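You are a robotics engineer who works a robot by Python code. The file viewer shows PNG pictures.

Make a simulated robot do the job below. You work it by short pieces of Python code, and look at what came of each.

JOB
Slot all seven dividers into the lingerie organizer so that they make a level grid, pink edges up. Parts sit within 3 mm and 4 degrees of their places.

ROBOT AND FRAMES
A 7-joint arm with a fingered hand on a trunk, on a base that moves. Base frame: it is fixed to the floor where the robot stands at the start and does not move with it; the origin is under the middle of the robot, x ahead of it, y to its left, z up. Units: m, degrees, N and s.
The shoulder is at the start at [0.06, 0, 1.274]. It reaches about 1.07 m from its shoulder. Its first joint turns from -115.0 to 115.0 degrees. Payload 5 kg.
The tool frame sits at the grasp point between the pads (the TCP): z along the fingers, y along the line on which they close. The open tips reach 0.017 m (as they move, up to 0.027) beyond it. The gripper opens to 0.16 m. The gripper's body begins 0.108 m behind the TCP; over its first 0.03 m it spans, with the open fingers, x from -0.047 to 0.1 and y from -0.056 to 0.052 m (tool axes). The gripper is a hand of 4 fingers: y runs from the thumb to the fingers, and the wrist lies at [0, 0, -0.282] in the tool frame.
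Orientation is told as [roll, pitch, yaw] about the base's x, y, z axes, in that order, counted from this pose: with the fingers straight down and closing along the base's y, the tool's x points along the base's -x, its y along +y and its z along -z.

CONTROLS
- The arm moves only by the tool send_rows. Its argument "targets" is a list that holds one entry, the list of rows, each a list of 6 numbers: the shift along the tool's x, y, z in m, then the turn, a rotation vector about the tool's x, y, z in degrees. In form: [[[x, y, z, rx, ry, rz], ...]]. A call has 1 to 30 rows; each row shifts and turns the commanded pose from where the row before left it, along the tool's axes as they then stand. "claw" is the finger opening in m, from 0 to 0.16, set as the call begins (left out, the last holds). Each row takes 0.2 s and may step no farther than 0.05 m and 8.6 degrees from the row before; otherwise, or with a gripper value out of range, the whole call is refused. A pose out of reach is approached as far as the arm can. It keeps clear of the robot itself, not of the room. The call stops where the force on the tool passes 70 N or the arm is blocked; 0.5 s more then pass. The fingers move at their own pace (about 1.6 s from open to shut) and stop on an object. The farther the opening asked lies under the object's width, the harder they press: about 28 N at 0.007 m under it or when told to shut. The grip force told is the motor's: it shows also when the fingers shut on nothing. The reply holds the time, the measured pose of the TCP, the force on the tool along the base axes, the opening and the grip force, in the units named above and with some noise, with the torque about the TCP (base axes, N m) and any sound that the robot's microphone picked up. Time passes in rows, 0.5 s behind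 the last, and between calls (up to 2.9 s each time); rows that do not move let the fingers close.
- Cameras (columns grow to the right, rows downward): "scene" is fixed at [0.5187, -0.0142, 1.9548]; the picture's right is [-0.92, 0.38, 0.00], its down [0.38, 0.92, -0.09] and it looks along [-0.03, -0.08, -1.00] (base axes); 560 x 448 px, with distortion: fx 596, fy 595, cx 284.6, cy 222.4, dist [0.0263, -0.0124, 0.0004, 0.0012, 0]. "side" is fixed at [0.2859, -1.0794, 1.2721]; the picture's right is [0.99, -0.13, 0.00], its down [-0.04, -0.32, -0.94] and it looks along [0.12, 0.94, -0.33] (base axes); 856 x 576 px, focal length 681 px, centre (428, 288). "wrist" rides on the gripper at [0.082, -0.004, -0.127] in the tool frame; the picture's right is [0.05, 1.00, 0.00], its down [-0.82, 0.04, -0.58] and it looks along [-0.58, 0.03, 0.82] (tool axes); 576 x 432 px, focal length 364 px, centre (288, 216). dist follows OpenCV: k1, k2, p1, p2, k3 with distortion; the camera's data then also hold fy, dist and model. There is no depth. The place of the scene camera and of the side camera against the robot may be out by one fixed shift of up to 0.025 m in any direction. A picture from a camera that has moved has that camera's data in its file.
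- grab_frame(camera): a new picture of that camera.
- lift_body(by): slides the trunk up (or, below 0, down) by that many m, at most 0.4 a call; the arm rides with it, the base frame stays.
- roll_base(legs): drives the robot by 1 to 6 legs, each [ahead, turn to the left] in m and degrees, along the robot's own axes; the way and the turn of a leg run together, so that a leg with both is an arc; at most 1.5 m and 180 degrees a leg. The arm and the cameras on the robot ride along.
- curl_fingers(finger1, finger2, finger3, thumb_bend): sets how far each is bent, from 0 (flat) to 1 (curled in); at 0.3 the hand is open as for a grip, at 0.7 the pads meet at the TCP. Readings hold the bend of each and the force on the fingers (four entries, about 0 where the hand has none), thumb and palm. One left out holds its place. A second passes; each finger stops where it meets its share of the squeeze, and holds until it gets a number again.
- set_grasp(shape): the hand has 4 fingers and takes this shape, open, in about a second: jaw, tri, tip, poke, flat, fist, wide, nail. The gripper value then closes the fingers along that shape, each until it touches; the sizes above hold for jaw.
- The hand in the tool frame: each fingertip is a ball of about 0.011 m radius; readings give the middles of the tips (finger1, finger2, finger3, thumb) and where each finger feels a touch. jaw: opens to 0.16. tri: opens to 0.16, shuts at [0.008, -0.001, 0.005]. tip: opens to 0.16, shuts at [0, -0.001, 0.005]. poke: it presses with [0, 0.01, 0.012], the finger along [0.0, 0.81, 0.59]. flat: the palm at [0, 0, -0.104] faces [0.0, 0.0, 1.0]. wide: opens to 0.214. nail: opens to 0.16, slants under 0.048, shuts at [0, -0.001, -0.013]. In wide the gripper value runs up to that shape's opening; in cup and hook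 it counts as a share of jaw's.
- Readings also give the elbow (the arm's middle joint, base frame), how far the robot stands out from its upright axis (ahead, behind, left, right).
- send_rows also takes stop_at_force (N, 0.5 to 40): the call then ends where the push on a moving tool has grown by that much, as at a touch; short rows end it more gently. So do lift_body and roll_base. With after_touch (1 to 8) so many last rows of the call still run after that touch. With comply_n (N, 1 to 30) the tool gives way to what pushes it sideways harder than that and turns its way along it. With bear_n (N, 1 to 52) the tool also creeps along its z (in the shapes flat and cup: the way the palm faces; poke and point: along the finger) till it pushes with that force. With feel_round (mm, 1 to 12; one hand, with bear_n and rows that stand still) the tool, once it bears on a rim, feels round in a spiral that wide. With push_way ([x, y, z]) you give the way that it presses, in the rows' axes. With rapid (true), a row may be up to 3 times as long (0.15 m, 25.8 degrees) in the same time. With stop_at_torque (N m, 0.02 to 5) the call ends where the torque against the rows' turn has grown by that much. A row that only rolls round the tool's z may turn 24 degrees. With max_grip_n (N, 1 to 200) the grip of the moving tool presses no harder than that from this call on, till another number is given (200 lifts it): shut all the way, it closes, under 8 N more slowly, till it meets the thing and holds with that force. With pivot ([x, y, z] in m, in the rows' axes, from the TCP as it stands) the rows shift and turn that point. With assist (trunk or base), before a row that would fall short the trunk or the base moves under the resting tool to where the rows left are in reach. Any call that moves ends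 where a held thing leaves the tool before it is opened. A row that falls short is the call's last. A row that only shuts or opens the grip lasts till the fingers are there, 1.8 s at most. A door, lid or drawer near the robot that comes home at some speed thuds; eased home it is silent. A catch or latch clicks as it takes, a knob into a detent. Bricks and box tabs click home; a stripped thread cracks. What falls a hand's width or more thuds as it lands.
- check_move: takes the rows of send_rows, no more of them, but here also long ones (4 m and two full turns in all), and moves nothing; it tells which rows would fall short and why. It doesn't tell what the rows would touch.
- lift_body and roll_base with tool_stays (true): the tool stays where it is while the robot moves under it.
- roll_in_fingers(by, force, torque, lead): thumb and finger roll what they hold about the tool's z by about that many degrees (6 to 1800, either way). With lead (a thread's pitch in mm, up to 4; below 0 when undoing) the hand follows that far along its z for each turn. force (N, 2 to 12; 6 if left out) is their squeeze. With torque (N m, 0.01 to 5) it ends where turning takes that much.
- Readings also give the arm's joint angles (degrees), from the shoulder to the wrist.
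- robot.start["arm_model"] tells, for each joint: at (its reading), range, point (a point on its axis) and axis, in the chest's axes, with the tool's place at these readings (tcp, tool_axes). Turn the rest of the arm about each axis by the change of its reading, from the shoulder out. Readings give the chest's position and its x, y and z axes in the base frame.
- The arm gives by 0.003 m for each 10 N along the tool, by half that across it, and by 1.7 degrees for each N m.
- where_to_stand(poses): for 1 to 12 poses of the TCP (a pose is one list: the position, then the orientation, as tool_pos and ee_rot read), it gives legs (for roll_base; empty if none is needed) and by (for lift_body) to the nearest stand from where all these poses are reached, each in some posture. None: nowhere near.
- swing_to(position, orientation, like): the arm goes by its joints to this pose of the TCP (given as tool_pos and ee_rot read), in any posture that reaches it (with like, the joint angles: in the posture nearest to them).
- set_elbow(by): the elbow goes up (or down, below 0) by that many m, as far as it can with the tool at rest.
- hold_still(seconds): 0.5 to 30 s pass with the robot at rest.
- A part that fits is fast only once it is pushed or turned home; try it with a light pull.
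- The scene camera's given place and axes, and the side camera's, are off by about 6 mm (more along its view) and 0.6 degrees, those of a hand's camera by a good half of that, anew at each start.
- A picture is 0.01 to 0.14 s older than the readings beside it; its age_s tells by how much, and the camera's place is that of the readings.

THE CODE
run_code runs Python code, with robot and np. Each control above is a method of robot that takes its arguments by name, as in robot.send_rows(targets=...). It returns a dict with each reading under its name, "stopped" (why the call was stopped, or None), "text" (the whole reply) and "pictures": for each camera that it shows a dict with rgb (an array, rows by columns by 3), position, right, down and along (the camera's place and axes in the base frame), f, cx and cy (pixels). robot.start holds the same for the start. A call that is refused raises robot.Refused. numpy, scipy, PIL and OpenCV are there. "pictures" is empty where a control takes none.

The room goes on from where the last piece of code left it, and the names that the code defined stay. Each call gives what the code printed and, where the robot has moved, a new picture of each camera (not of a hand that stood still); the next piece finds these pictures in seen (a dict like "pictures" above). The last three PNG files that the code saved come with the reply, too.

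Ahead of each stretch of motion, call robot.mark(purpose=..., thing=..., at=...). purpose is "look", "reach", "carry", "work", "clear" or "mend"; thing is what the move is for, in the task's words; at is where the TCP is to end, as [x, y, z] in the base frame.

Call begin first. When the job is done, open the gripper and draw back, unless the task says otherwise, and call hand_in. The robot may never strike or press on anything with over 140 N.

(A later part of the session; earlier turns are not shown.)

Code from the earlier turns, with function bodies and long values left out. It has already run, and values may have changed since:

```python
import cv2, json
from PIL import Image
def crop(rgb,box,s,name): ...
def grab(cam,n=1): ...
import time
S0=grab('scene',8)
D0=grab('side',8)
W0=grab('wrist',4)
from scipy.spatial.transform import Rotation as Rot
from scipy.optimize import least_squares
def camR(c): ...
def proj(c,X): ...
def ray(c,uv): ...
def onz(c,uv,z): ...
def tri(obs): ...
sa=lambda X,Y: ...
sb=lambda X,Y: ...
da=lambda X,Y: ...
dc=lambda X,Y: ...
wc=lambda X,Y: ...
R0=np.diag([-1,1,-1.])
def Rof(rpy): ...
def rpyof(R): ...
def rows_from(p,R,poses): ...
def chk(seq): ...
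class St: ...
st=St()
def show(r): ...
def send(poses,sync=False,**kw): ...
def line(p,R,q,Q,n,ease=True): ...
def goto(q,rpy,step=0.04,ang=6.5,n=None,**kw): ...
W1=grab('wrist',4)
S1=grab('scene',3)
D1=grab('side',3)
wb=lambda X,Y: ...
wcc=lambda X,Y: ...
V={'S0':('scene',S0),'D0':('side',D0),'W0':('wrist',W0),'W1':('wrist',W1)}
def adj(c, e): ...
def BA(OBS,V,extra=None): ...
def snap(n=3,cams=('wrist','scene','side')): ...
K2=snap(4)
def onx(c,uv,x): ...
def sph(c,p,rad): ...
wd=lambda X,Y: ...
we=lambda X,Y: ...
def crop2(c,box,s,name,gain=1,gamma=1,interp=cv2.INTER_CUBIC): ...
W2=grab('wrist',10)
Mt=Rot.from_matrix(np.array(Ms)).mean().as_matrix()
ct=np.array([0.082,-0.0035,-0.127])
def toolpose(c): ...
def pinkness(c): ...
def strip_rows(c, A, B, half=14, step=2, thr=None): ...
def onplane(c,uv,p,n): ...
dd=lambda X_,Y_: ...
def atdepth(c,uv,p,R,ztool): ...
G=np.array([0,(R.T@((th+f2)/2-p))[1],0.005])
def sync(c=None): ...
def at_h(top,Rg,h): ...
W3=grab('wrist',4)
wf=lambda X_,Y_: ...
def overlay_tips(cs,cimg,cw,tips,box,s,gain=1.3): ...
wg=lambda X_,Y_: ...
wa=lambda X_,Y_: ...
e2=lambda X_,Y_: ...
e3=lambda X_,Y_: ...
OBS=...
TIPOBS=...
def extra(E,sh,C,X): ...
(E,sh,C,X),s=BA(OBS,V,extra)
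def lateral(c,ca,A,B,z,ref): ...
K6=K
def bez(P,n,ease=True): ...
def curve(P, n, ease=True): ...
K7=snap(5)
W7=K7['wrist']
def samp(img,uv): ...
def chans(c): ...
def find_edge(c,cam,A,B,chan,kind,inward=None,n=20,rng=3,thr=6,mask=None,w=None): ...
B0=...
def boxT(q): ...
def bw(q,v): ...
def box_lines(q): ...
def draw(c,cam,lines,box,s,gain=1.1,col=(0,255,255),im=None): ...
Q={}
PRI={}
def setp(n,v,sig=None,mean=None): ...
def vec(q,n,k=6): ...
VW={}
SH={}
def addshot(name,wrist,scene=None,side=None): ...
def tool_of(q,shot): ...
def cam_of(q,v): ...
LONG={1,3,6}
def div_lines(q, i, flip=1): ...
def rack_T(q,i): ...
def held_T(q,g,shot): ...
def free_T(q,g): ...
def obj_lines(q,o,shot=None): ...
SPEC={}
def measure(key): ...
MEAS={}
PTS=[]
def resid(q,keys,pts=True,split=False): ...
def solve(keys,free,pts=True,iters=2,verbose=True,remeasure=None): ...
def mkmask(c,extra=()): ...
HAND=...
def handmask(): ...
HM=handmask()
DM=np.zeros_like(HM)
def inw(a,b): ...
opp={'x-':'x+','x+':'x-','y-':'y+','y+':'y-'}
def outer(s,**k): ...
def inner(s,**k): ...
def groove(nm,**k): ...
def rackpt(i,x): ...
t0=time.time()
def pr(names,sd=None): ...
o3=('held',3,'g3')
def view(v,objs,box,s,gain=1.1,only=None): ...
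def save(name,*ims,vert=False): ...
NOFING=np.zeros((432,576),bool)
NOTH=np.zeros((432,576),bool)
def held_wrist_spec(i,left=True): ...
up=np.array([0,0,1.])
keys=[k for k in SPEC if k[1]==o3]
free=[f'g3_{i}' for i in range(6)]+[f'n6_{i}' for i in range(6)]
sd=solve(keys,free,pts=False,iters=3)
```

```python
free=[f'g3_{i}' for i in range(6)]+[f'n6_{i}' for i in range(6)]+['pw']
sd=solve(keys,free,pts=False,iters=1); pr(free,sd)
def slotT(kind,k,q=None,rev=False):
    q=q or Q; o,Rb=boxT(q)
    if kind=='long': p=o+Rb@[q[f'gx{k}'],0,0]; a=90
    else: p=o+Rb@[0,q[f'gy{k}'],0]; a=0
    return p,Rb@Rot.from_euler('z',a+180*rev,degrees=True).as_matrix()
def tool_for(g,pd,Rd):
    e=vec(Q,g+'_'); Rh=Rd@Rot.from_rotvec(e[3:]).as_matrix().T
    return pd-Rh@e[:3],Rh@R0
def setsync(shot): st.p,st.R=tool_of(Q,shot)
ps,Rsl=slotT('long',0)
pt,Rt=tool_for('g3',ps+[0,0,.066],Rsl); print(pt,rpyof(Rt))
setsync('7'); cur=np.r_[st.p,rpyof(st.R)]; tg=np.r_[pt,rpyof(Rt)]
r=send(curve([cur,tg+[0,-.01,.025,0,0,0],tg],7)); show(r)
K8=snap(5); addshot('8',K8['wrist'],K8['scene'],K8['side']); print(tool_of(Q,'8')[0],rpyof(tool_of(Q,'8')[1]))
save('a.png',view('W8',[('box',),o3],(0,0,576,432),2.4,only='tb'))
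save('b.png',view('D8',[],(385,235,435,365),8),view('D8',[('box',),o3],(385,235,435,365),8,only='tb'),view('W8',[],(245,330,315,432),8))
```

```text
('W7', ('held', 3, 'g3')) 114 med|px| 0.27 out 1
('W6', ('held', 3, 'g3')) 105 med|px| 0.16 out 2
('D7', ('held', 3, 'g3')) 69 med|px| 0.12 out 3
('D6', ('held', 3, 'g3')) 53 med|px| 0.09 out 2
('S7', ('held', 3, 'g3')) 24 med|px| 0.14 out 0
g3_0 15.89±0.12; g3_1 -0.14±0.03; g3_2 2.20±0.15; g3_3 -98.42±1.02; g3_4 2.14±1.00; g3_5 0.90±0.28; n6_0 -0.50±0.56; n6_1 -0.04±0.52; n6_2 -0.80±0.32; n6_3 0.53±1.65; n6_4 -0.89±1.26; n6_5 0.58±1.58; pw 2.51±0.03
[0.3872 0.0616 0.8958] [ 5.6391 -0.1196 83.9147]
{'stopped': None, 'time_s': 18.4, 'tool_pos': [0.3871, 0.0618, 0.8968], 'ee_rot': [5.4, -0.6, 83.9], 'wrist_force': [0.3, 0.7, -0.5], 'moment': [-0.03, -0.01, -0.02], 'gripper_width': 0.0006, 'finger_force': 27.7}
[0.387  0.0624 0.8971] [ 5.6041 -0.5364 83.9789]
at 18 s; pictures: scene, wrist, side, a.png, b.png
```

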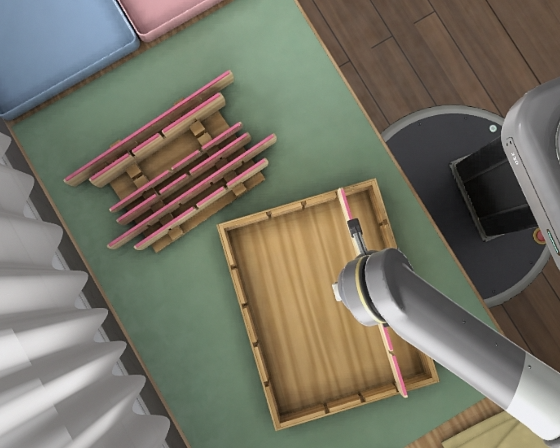

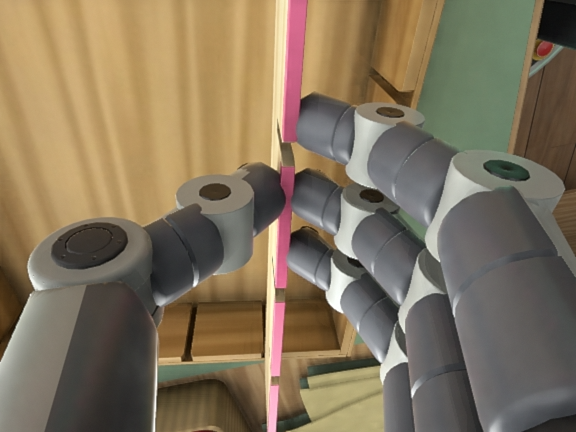

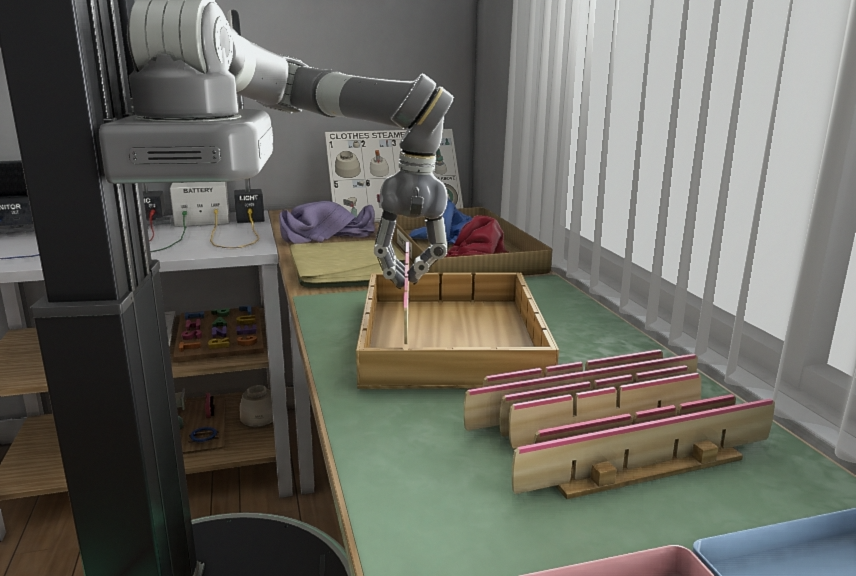

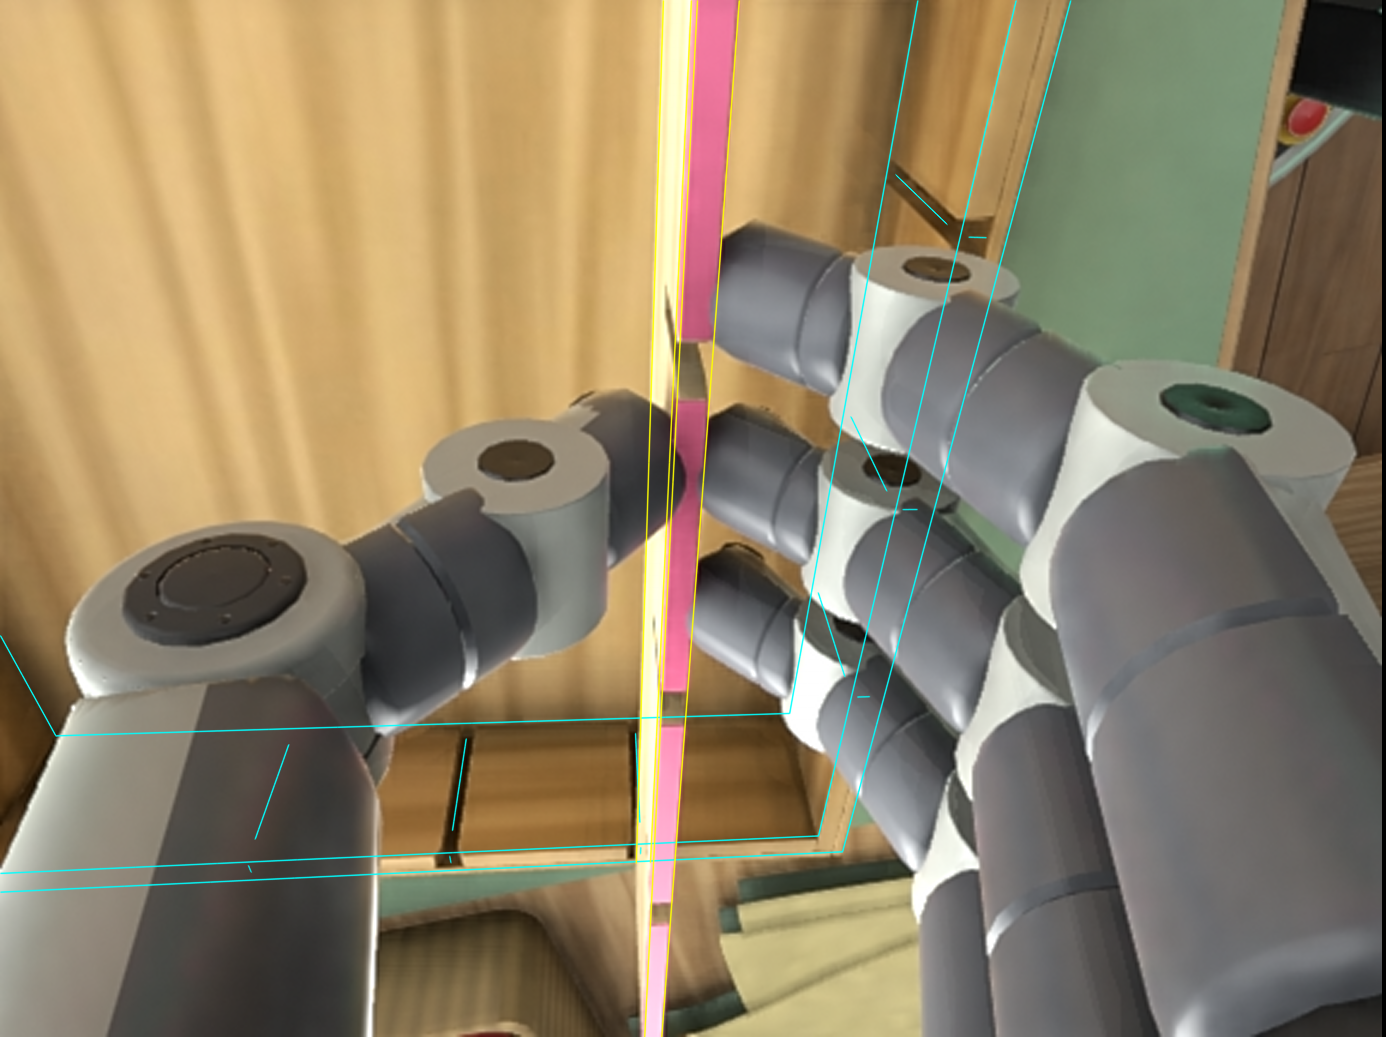

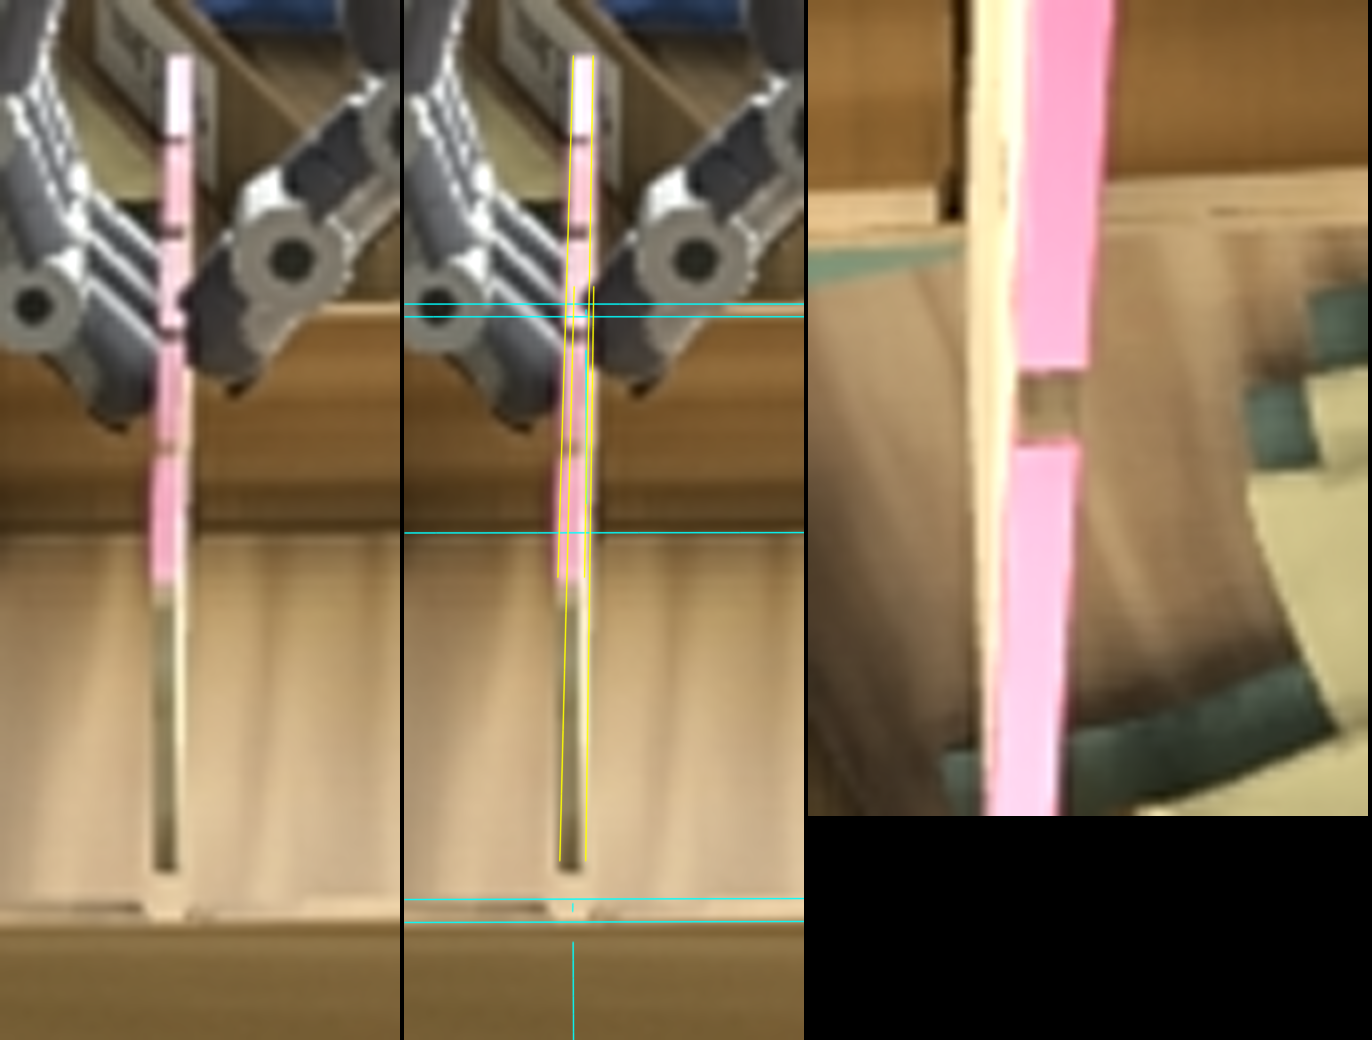

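```python
c=robot.grab_frame(camera='wrist')['pictures']['wrist']; print(toolpose(c)[0],rpyof(toolpose(c)[1]))
K8['wrist']['mask']=HM|DM
SPEC[('W8',('box',))]=[outer('x-',n=80,rng=5),inner('y+',n=60,rng=5),('oy+','L',1,dict(inward=inw('oy+','oy-'),n=60,rng=5,tr=(.0,.45))),groove('gx1+',rng=4),groove('gy1-',rng=4,w=3)]
SPEC[('W8',o3)]=held_wrist_spec(3)
SPEC[('D8',o3)]=[('c','pink','bright',dict(n=12,rng=2,w=2,tr=(0.01,.4))),('e-','pink',1,dict(inward=inw('e-','e+'),n=1,rng=3,thr=6,sig=.5)),('e+','L',-1,dict(inward=inw('e-','e+'),n=1,rng=3,thr=6,sig=.4)),('c','L','bright',dict(n=6,rng=2,w=2,tr=(0.83,.99)))]
SPEC[('S8',o3)]=[('c','pink','bright',dict(n=8,rng=2,w=1.5,tr=(0.01,.14))),('c','pink','bright',dict(n=16,rng=2,w=1.5,tr=(.69,.99))),('e-','pink',1,dict(inward=inw('e-','e+'),n=1,rng=3,thr=6,sig=.4)),('e+','pink',-1,dict(inward=inw('e-','e+'),n=1,rng=3,thr=6,sig=.4))]
for i in range(3,6): PRI[f'n8_{i}']=(0,.005)
keys=[k for k in SPEC if k[0][1:]=='8']; free=[f'n8_{i}' for i in range(6)]
sd=solve(keys,free,pts=False,iters=3); pr(free,sd)
def relpose(T,kind,k,rev=False,q=None):
    ps,Rs_=slotT(kind,k,q,rev); p,R=T
    return (Rs_.T@(p-ps)*1e3).round(2),Rot.from_matrix(Rs_.T@R).as_euler('xyz',degrees=True).round(2)
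print(relpose(held_T(Q,'g3','8'),'long',0))
save('a.png',view('W8',[('box',),o3],(140,280,400,380),5,only='tb'),view('W8',[('box',),o3],(260,0,520,110),5,only='tb'),vert=True)
save('b.png',view('S8',[],(325,175,375,235),10),view('S8',[('box',),o3],(325,175,375,235),10,only='tbe'))
save('c.png',view('S8',[],(375,350,425,410),10),view('S8',[('box',),o3],(375,350,425,410),10,only='tbe'))
```

```text
[0.387  0.0624 0.8971] [ 5.6041 -0.5364 83.9789]
('W8', ('box',)) 82 med|px| 0.11 out 4
('W8', ('held', 3, 'g3')) 116 med|px| 0.32 out 1
('D8', ('held', 3, 'g3')) 20 med|px| 0.21 out 0
('S8', ('held', 3, 'g3')) 25 med|px| 0.06 out 1
n8_0 -0.27±0.11; n8_1 0.23±0.12; n8_2 -0.43±0.25; n8_3 -4.21±1.33; n8_4 1.10±1.07; n8_5 -1.20±0.59
(array([ 0.92,  0.56, 66.97]), array([ 0.  , -0.17, -0.  ]))
at 18 s; pictures: a.png, b.png, c.png
```

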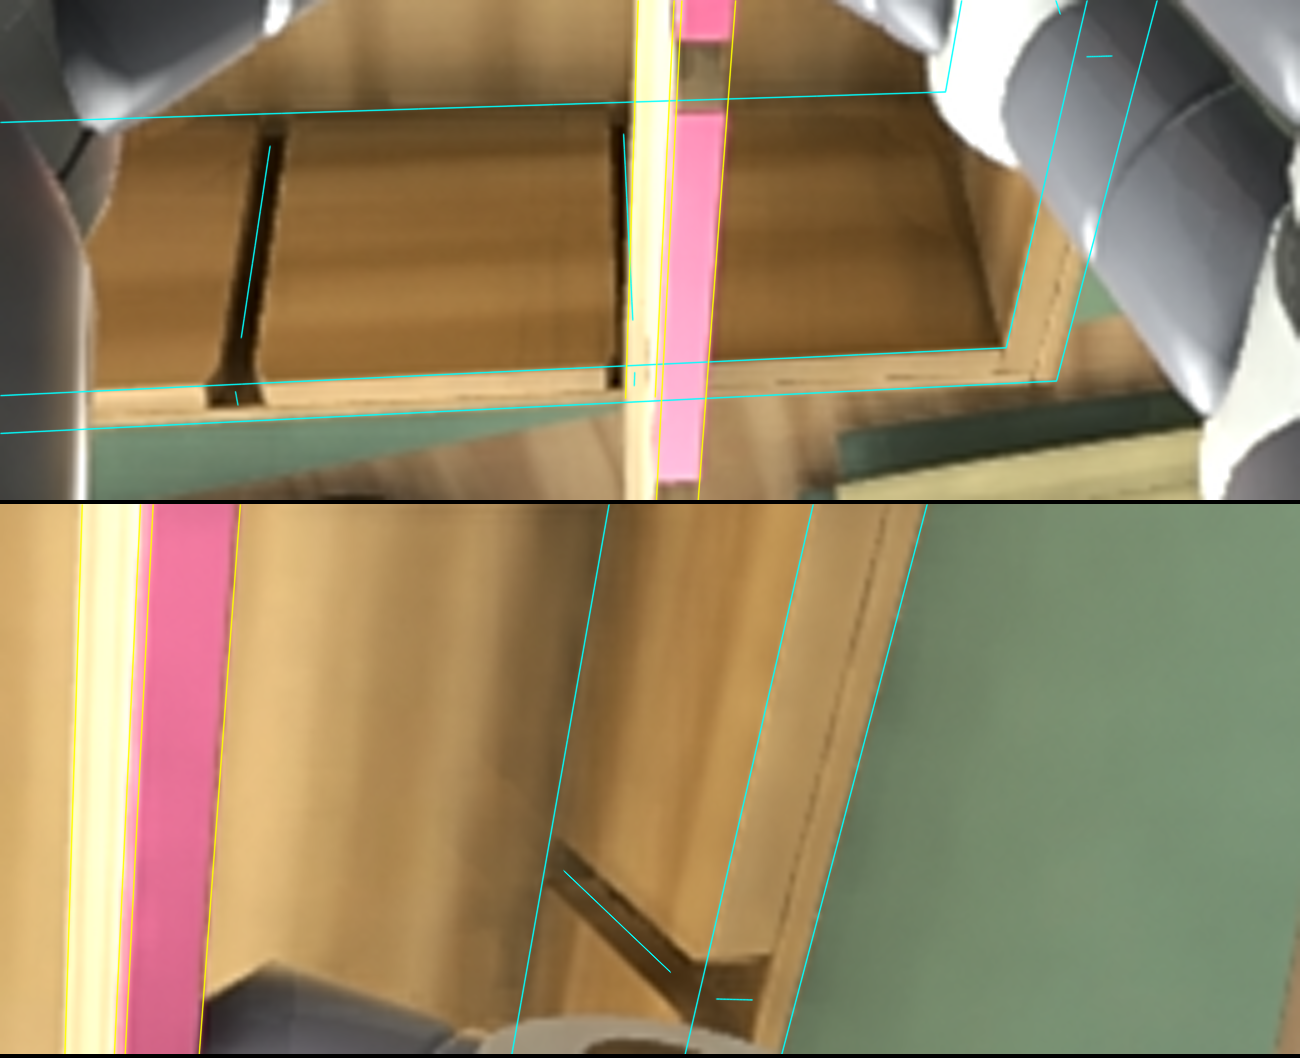

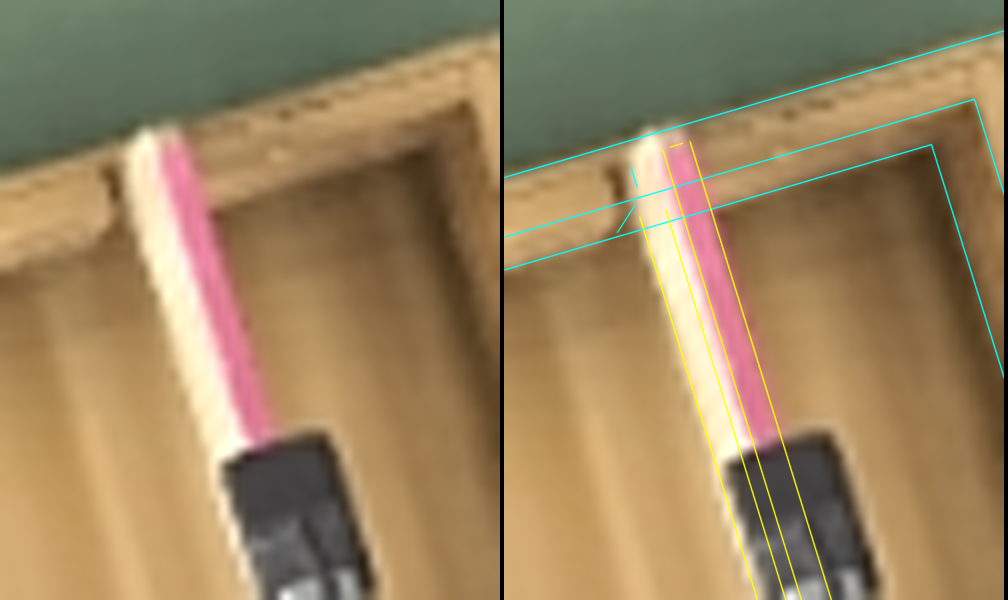

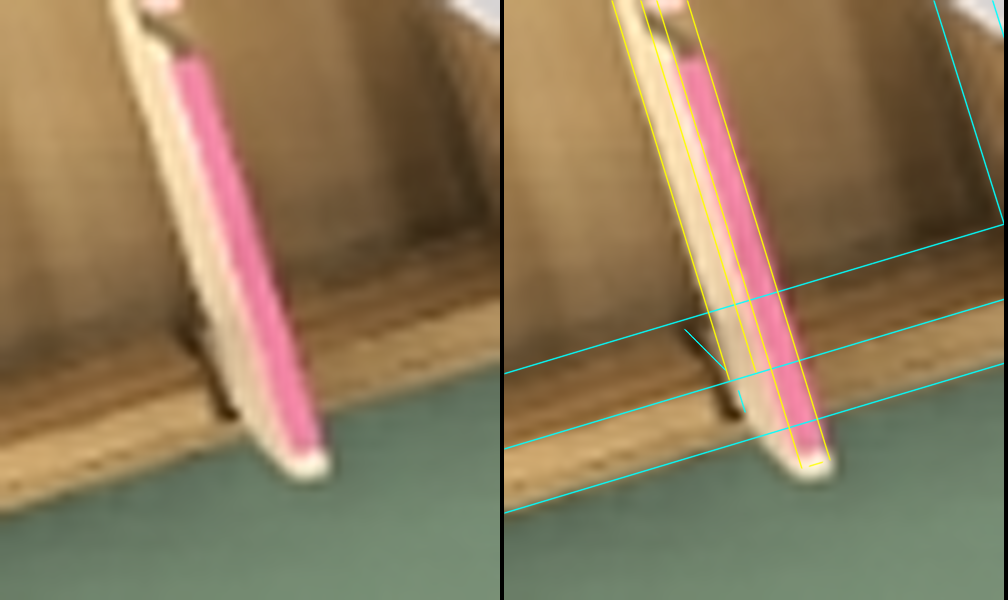

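```python
setsync('8')
poses=[tool_for('g3',ps+[0,0,z],Rsl) for z in (.063,.059,.054,.046,.036,.026,.016,.008,.003,0,-.0015)]
r=send(poses,stop_at_force=6); print(r['text'])
K9=snap(4); addshot('9',K9['wrist'],K9['scene'],K9['side']); print(relpose(held_T(Q,'g3','9'),'long',0))
save('a.png',view('W9',[('box',),o3],(0,0,576,432),2,only='tb'))
save('b.png',view('D9',[],(350,235,480,395),7))
```

```text
time_s: 22.2
tool_pos: [0.387, 0.0614, 0.8303]
ee_rot: [5.4, -0.5, 83.8]
wrist_force: [-0.7, 0.2, 0.6]
moment: [-0.07, 0.01, 0.0]
gripper_width: 0.0007
finger_force: 28.0
shape: jaw
bend: [0.7, 0.7, 0.7, 0.7]
finger forces: [9.1, 9.8, 8.4, 0.1, 26.5, 0.1]
fingertips: [[0.0307, 0.01, 0.0061], [0.0006, 0.01, 0.0073], [-0.03, 0.0096, 0.0059], [-0.0002, -0.0124, 0.004]]
touch: [[0.0303, 0.0027, 0.0049], [-0.0005, 0.0019, 0.0048], [-0.0307, 0.0024, 0.0045], [0.0004, -0.0032, 0.0043]]
joint angles: [-78.1, 101.7, -67.8, 131.2, 77.3, 103.3, 97.1]
elbow: [0.1707, 0.3611, 1.1817]
joints allow a turn about the tool's z of: [10.0, -270.0]
trunk travel left (down, up): [-0.885, 0.105]
robot x, y, heading: [0.0003, 0.0001, -0.2]
stands out: [0.476, 0.302, 0.438, 0.345]
chest position: [-0.001, 0.0015, 1.2764]
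chest axes: [[1.0, -0.0001, 0.0], [0.0001, 1.0, -0.0001], [0.0, 0.0001, 1.0]]
stopped in row 11: the force on the tool changed by as much as was asked; the commanded pose now lies on the row's line, as far along as the tool got
(array([-0.42,  0.01,  1.03]), array([-0.17, -0.36,  0.07]))
at 22 s; pictures: scene, wrist, side, a.png, b.png
```

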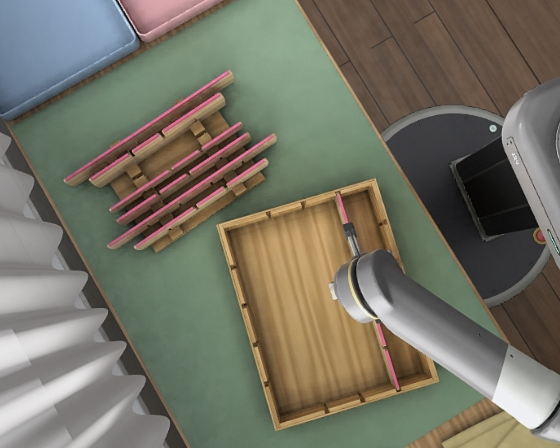

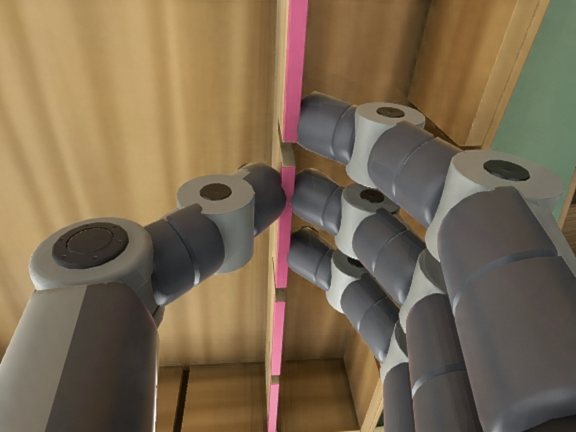

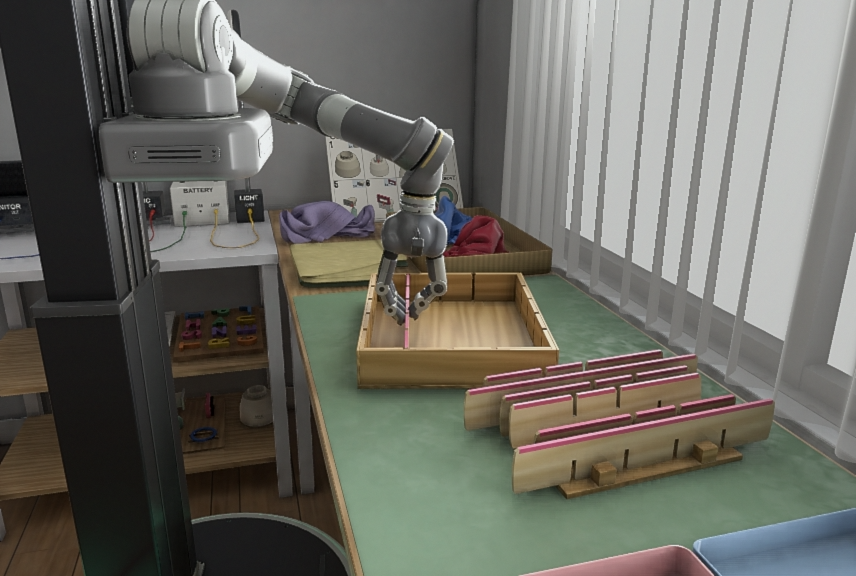

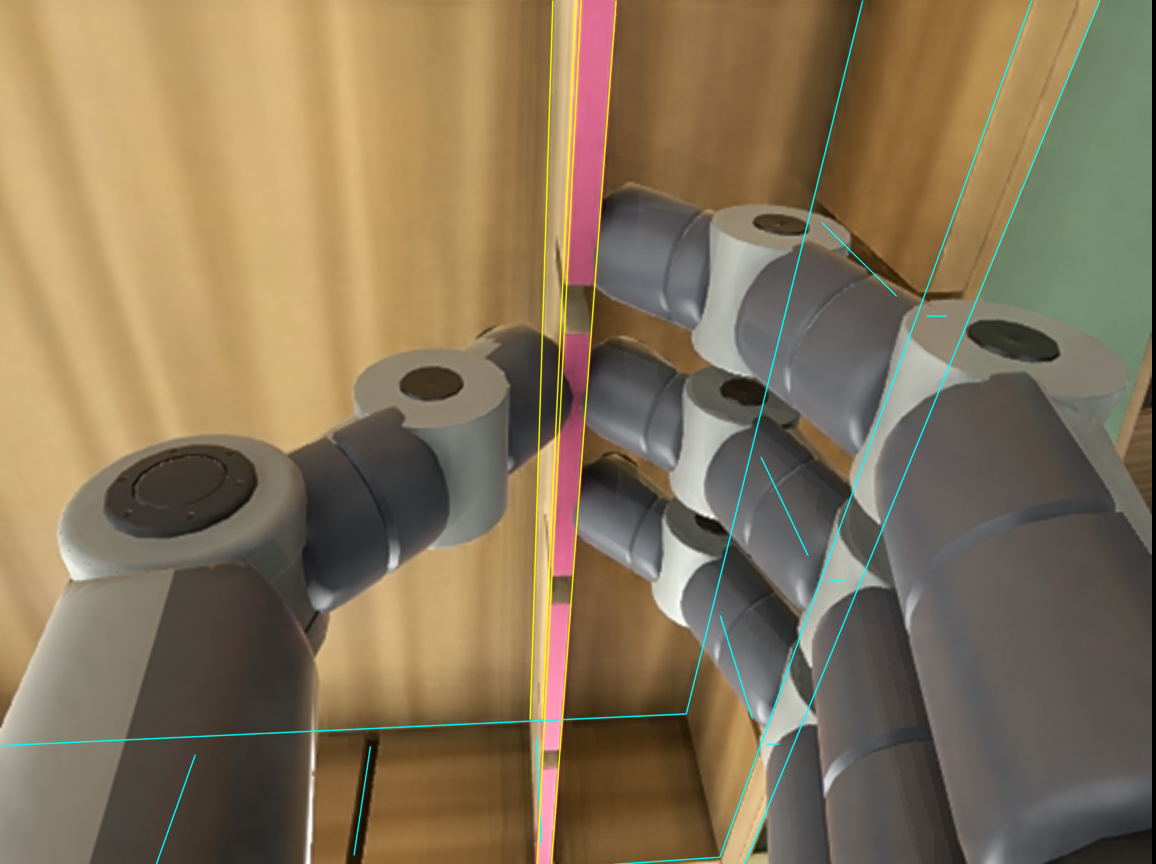

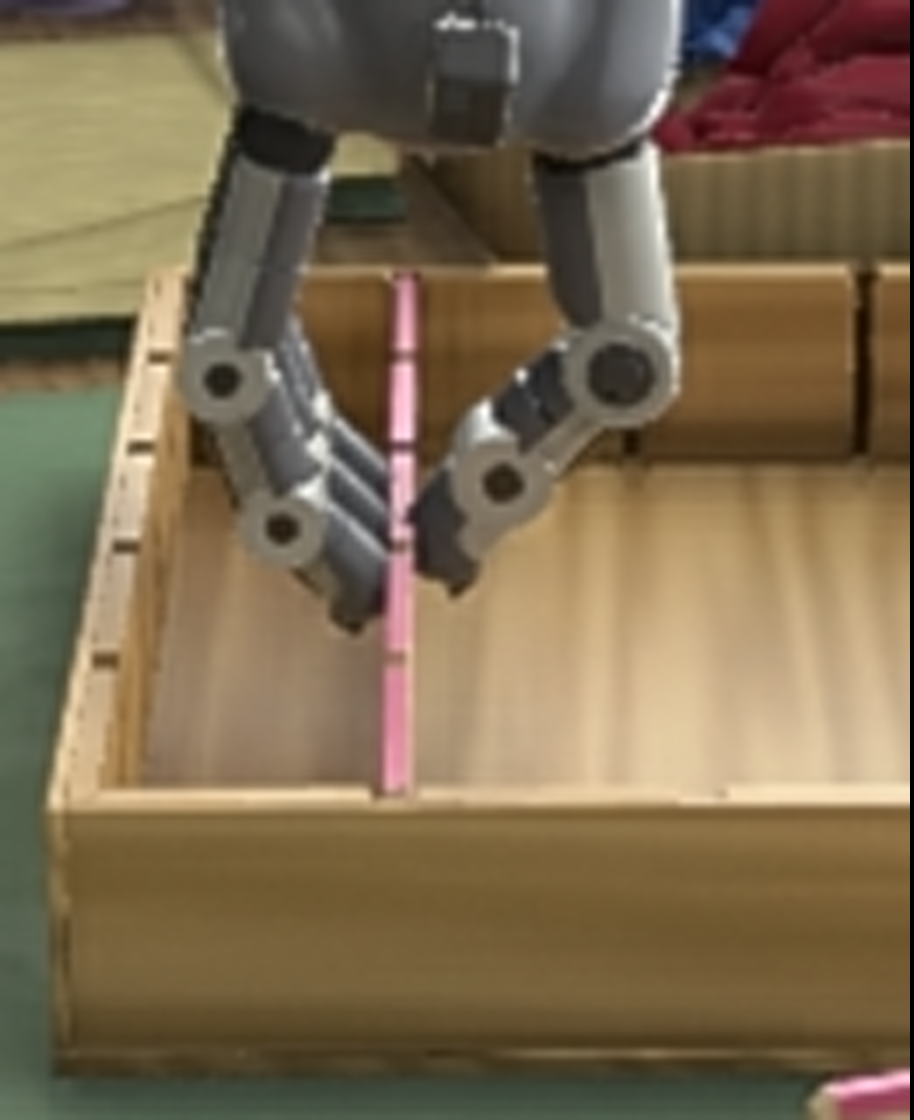

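```python
def rack_top(v,i,guess=0.0,rng=3,w=1.5,n=40,tr=(.02,.98),mask=None,z=None):
    # lateral offset (mm), yaw (deg) of divider i's pink top against its upright place
    c=VW[v][1]; cam=cam_of(Q,v); p,R=rack_T(Q,i); L=Q['Ll'] if i in LONG else Q['Ls']; z=z or Q['rz']
    A=p+R@[-L,guess,0]; B=p+R@[L,guess,0]
    res=find_edge(c,cam,A+(B-A)*tr[0],A+(B-A)*tr[1],'pink','bright',n=n,rng=rng,w=w,thr=10,mask=mask)
    if len(res)<4: return None
    M=np.array([R.T@(onz(cam,x[1],z)-p) for x in res]); ok=np.ones(len(M),bool)
    for it in range(3):
        k=np.polyfit(M[ok,0],M[ok,1],1); e=M[:,1]-np.polyval(k,M[:,0]); ok=np.abs(e)<max(2.5*np.std(e[ok]),2e-4)
    return round(k[1]*1e3,2),round(np.degrees(k[0]),2),int(ok.sum())
for i,g in [(1,0),(2,-.007),(4,.007),(5,0),(6,0),(7,0)]: print(i,rack_top('S0',i),rack_top('S9',i,g))
save('a.png',view('S9',[('rack',2),('rack',4)],(55,60,285,260),5,only='t'))
```

```text
1 (np.float64(0.06), np.float64(-0.01), 40) (np.float64(0.03), np.float64(-0.0), 40)
2 (np.float64(-0.16), np.float64(-0.0), 39) (np.float64(-4.14), np.float64(-0.01), 38)
4 (np.float64(-0.36), np.float64(-0.04), 37) (np.float64(4.86), np.float64(-0.02), 38)
5 (np.float64(-0.43), np.float64(-0.01), 37) (np.float64(-0.42), np.float64(-0.01), 38)
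6 (np.float64(-0.27), np.float64(0.0), 40) (np.float64(-0.26), np.float64(0.0), 40)
7 (np.float64(-0.39), np.float64(-0.01), 39) (np.float64(-0.38), np.float64(-0.01), 39)
at 22 s; pictures: a.png
```

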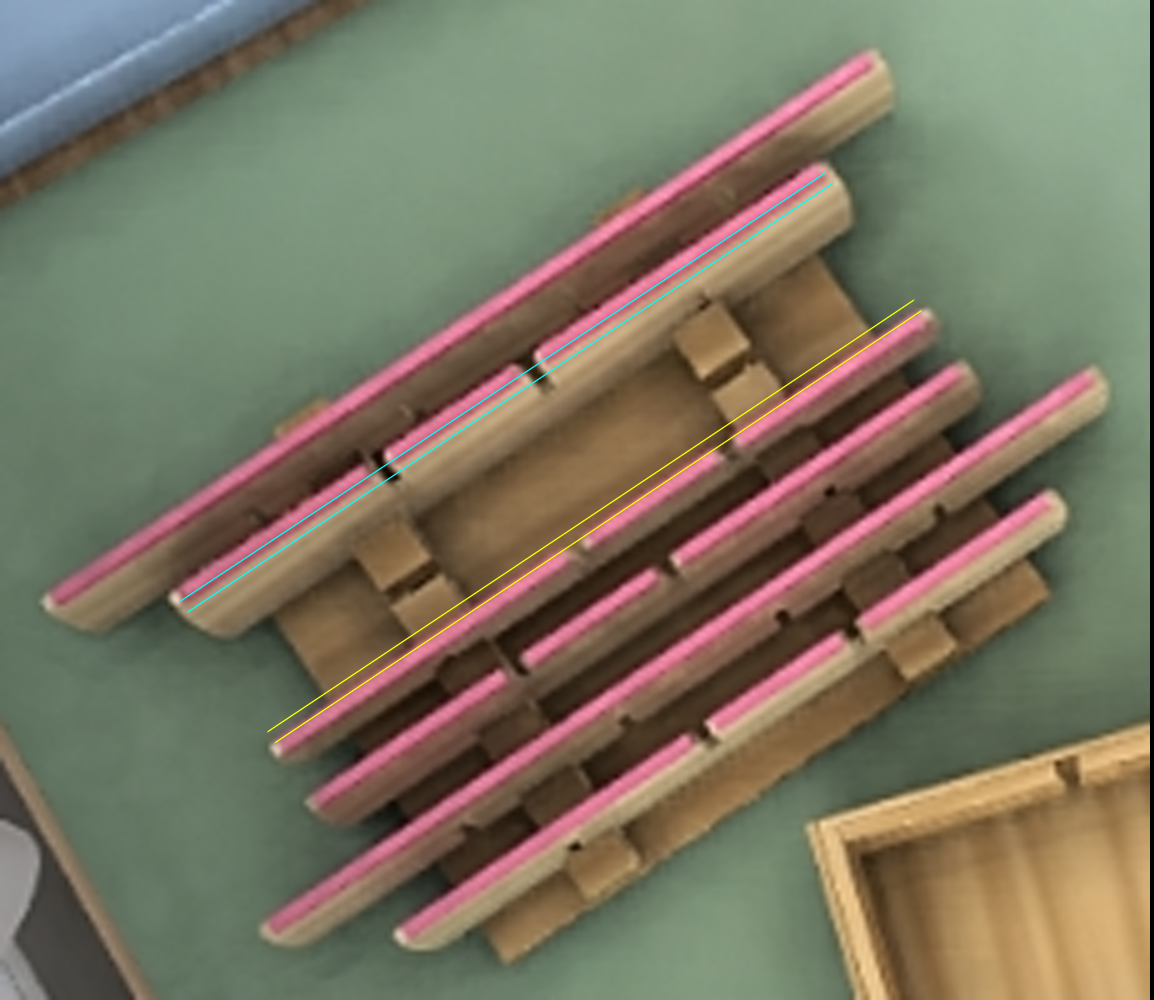

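```python
HM2=cv2.dilate(HM.astype(np.uint8),np.ones((5,15),np.uint8))>0
def static_spec(v,o,n=50,rng=3,mask=None,sig=.3,ends=True):
    Ls=obj_lines(Q,o,VW[v][2]); cam=cam_of(Q,v); y=Ls['t+'][0]-Ls['t-'][0]
    near,far=('+','-') if (cam['position']-Ls['c'][0])@y>0 else ('-','+')
    kw=dict(n=n,rng=rng,thr=12,mask=mask,sig=sig)
    S_=[('t'+far,'pink',1,dict(inward=inw('t'+far,'t'+near),**kw)),('p'+near,'pink',1,dict(inward=inw('t'+near,'t'+far),**kw))]
    if ends:
        kw=dict(kw,n=1,rng=rng+1,sig=.4)
        for k in Ls:
            if k[0]=='s' or k[0]=='e':
                sg=(1 if k[-1]=='+' else -1)*(1 if k[0]=='s' else -1)
                S_.append((k,'pink',sg,dict(inward=inw('e-','e+'),**kw)))
    return S_
def grasp_pose(i,x,c,h,yaw_rev,roll):
    p,R=rack_T(Q,i); top=p+R@[x,c,0]
    Rg=Rof([roll,0,np.degrees(Q['ryaw'])+180*yaw_rev]); return top-[0,0,h]-Rg@G,Rg
def pv(T,yaw_near):
    v=np.r_[T[0],rpyof(T[1])]; v[5]+=360*np.round((yaw_near-v[5])/360); return v
def maxstep(poses):
    rw=np.array(rows_from(st.p,st.R,poses)); return np.linalg.norm(rw[:,:3],axis=1).max().round(4),np.linalg.norm(rw[:,3:],axis=1).max().round(2)
def pathfit(Pc,step=.042,ang=7.6):
    for n in range(3,31):
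        poses=curve(Pc,n); a,b=maxstep(poses)
        if a<=step and b<=ang: return poses
    raise RuntimeError(maxstep(poses))
setsync('9')
robot.mark(purpose='clear',thing='long divider with top slots',at=[float(x) for x in st.p+[0,0,.03]])
p=st.p.copy();R=st.R.copy()
r=send([(p,R),(p,R),(p,R),(p+[0,0,.004],R),(p+[0,0,.014],R),(p+[0,0,.03],R)],claw=0.008); show(r)
T=grasp_pose(4,-.005,.0035,-.018,0,7)
robot.mark(purpose='reach',thing='short divider',at=[float(x) for x in grasp_pose(4,-.005,-.003,.005,0,7)[0]])
cur=pv((st.p,st.R),84); tg=pv(T,12)
poses=pathfit([cur,cur*.8+tg*.2+[0,0,.05,0,0,0],tg+[-.01,.01,.06,0,0,0],tg]); print(len(poses),maxstep(poses))
r=send(poses); show(r)
K=snap(4); addshot('10',K['wrist'],K['scene'],K['side'])
save('a.png',view('W10',[('rack',4),('rack',5),('rack',6),('rack',1)],(0,0,576,432),2,only='tse'))
```

```text
{'stopped': None, 'time_s': 24.2, 'tool_pos': [0.3882, 0.0604, 0.8603], 'ee_rot': [5.5, -0.2, 84.0], 'wrist_force': [0.4, -0.9, -0.2], 'moment': [-0.02, -0.01, -0.01], 'gripper_width': 0.0091, 'finger_force': 0.0}
17 (np.float64(0.0412), np.float64(7.33))
{'stopped': None, 'time_s': 28.1, 'tool_pos': [0.6282, -0.2766, 0.855], 'ee_rot': [7.0, 0.1, 11.9], 'wrist_force': [0.1, 0.7, -0.1], 'moment': [0.02, 0.0, 0.0], 'gripper_width': 0.0092, 'finger_force': 0.0}
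at 28 s; pictures: scene, wrist, side, a.png
```

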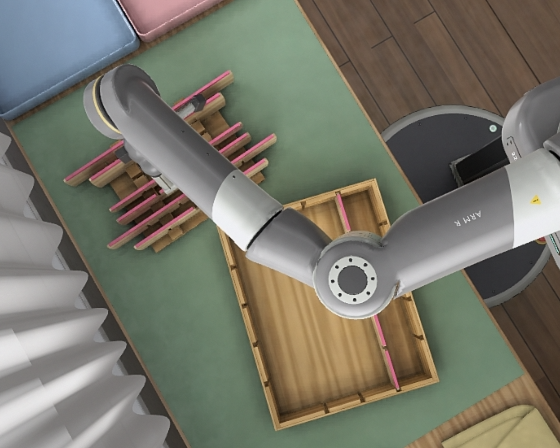

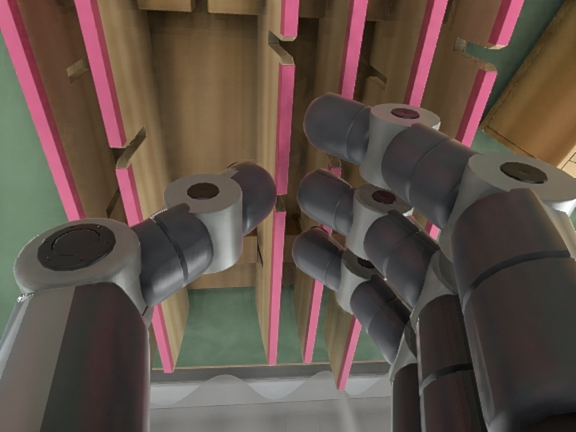

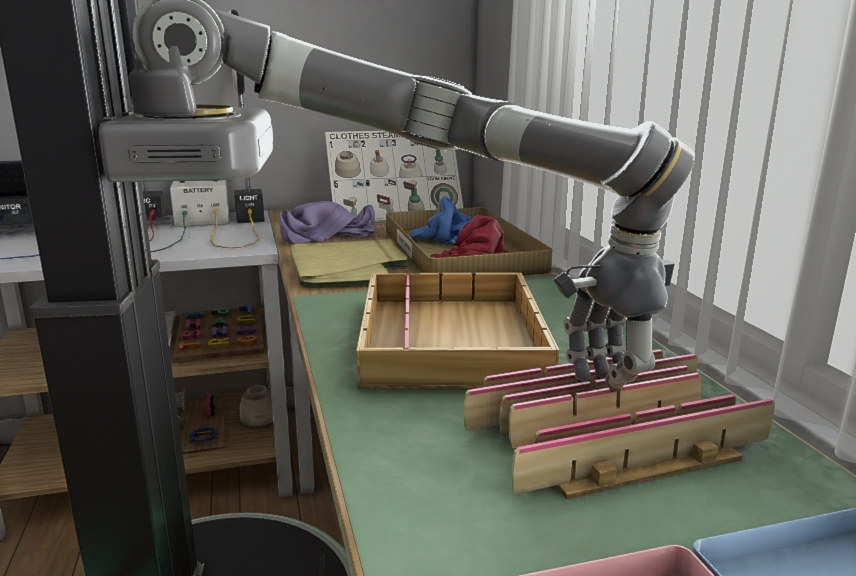

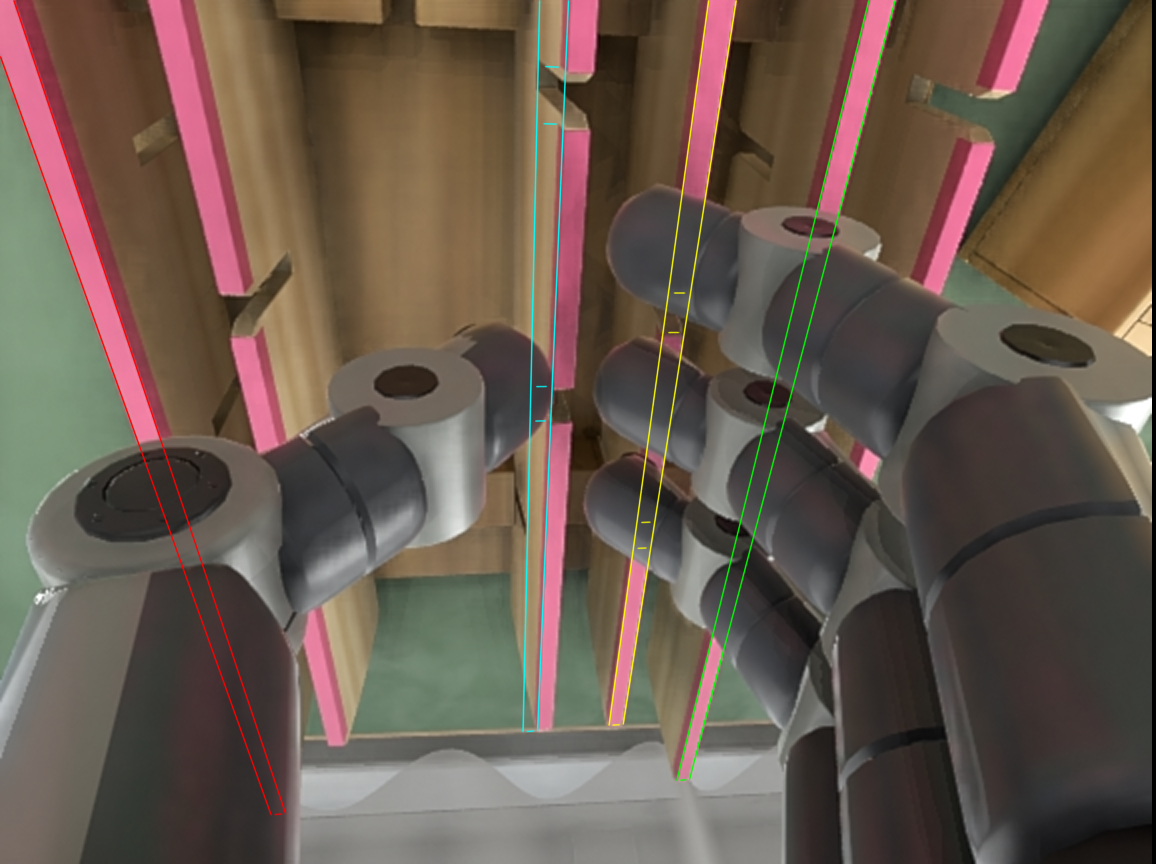

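```python
def fit_rack(shot,idx,rng=4):
    v='W'+shot; keys=[]
    for i in idx: SPEC[(v,('rack',i))]=static_spec(v,('rack',i),mask=HM2,rng=rng); keys.append((v,('rack',i)))
    for j in range(3,6): PRI[f'n{shot}_{j}']=(0,.003)
    free=[f'n{shot}_{j}' for j in range(6)]
    sd=solve(keys,free,pts=False,iters=2); pr(free,sd); setsync(shot)
def where(i):
    p,R=rack_T(Q,i); v=R.T@(st.p+st.R@G-p); return (v*[1e3,1e3,-1e3]).round(1),rpyof(st.R).round(2)
fit_rack('10',[1,5,6,7]); print(where(4), rack_top('W10',4,.005,w=8,mask=HM2,rng=5))
poses=[grasp_pose(4,-.005,c*1e-3,h*1e-3,0,7) for c,h in [(4,-13),(3.5,-8),(2,-5),(.5,-2.5),(-1,0),(-2,2.5),(-2.5,4.5),(-2.5,5.5)]]
r=send(poses,claw=0.005,stop_at_force=7); print(r['text'])
c=grab('wrist',2); sync(c); print(where(4))
save('a.png',crop2(c,(140,0,440,400),3,None))
```

```text
('W10', ('rack', 1)) 21 med|px| 0.18 out 0
('W10', ('rack', 5)) 32 med|px| 0.41 out 10
('W10', ('rack', 6)) 23 med|px| 0.12 out 0
('W10', ('rack', 7)) 17 med|px| 0.11 out 0
n10_0 -0.72±0.13; n10_1 -0.37±0.09; n10_2 -0.19±0.05; n10_3 2.84±1.20; n10_4 -0.71±0.97; n10_5 0.07±0.54
(array([ -5.1,   3.6, -18.4]), array([ 7.27,  0.19, 11.94])) (np.float64(4.51), np.float64(-0.04), 15)
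time_s: 29.9
tool_pos: [0.6299, -0.2825, 0.8315]
ee_rot: [6.7, -0.3, 11.9]
wrist_force: [-0.7, -0.2, 0.8]
moment: [0.0, 0.01, 0.04]
gripper_width: 0.005
finger_force: 0.0
shape: jaw
bend: [0.69, 0.69, 0.69, 0.69]
finger forces: [0.0, 0.1, 0.0, 0.0, 0.0, 0.0]
fingertips: [[0.0301, 0.0129, 0.0066], [-0.001, 0.0126, 0.0063], [-0.0294, 0.0132, 0.0055], [0.0, -0.0158, 0.005]]
joint angles: [-9.0, 108.6, -91.4, 72.4, 73.2, 112.7, 157.3]
elbow: [0.4288, 0.0189, 1.1501]
joints allow a turn about the tool's z of: [10.0, -360.0]
trunk travel left (down, up): [-0.885, 0.105]
robot x, y, heading: [0.0003, 0.0001, -0.2]
stands out: [0.698, 0.302, 0.345, 0.37]
chest position: [0.0006, 0.0005, 1.2738]
chest axes: [[1.0, 0.0, -0.0001], [0.0, 1.0, 0.0], [0.0001, 0.0, 1.0]]
(array([-3. , -4.2,  4.6]), array([ 6.84, -0.24, 12.07]))
at 30 s; pictures: scene, wrist, side, a.png
```

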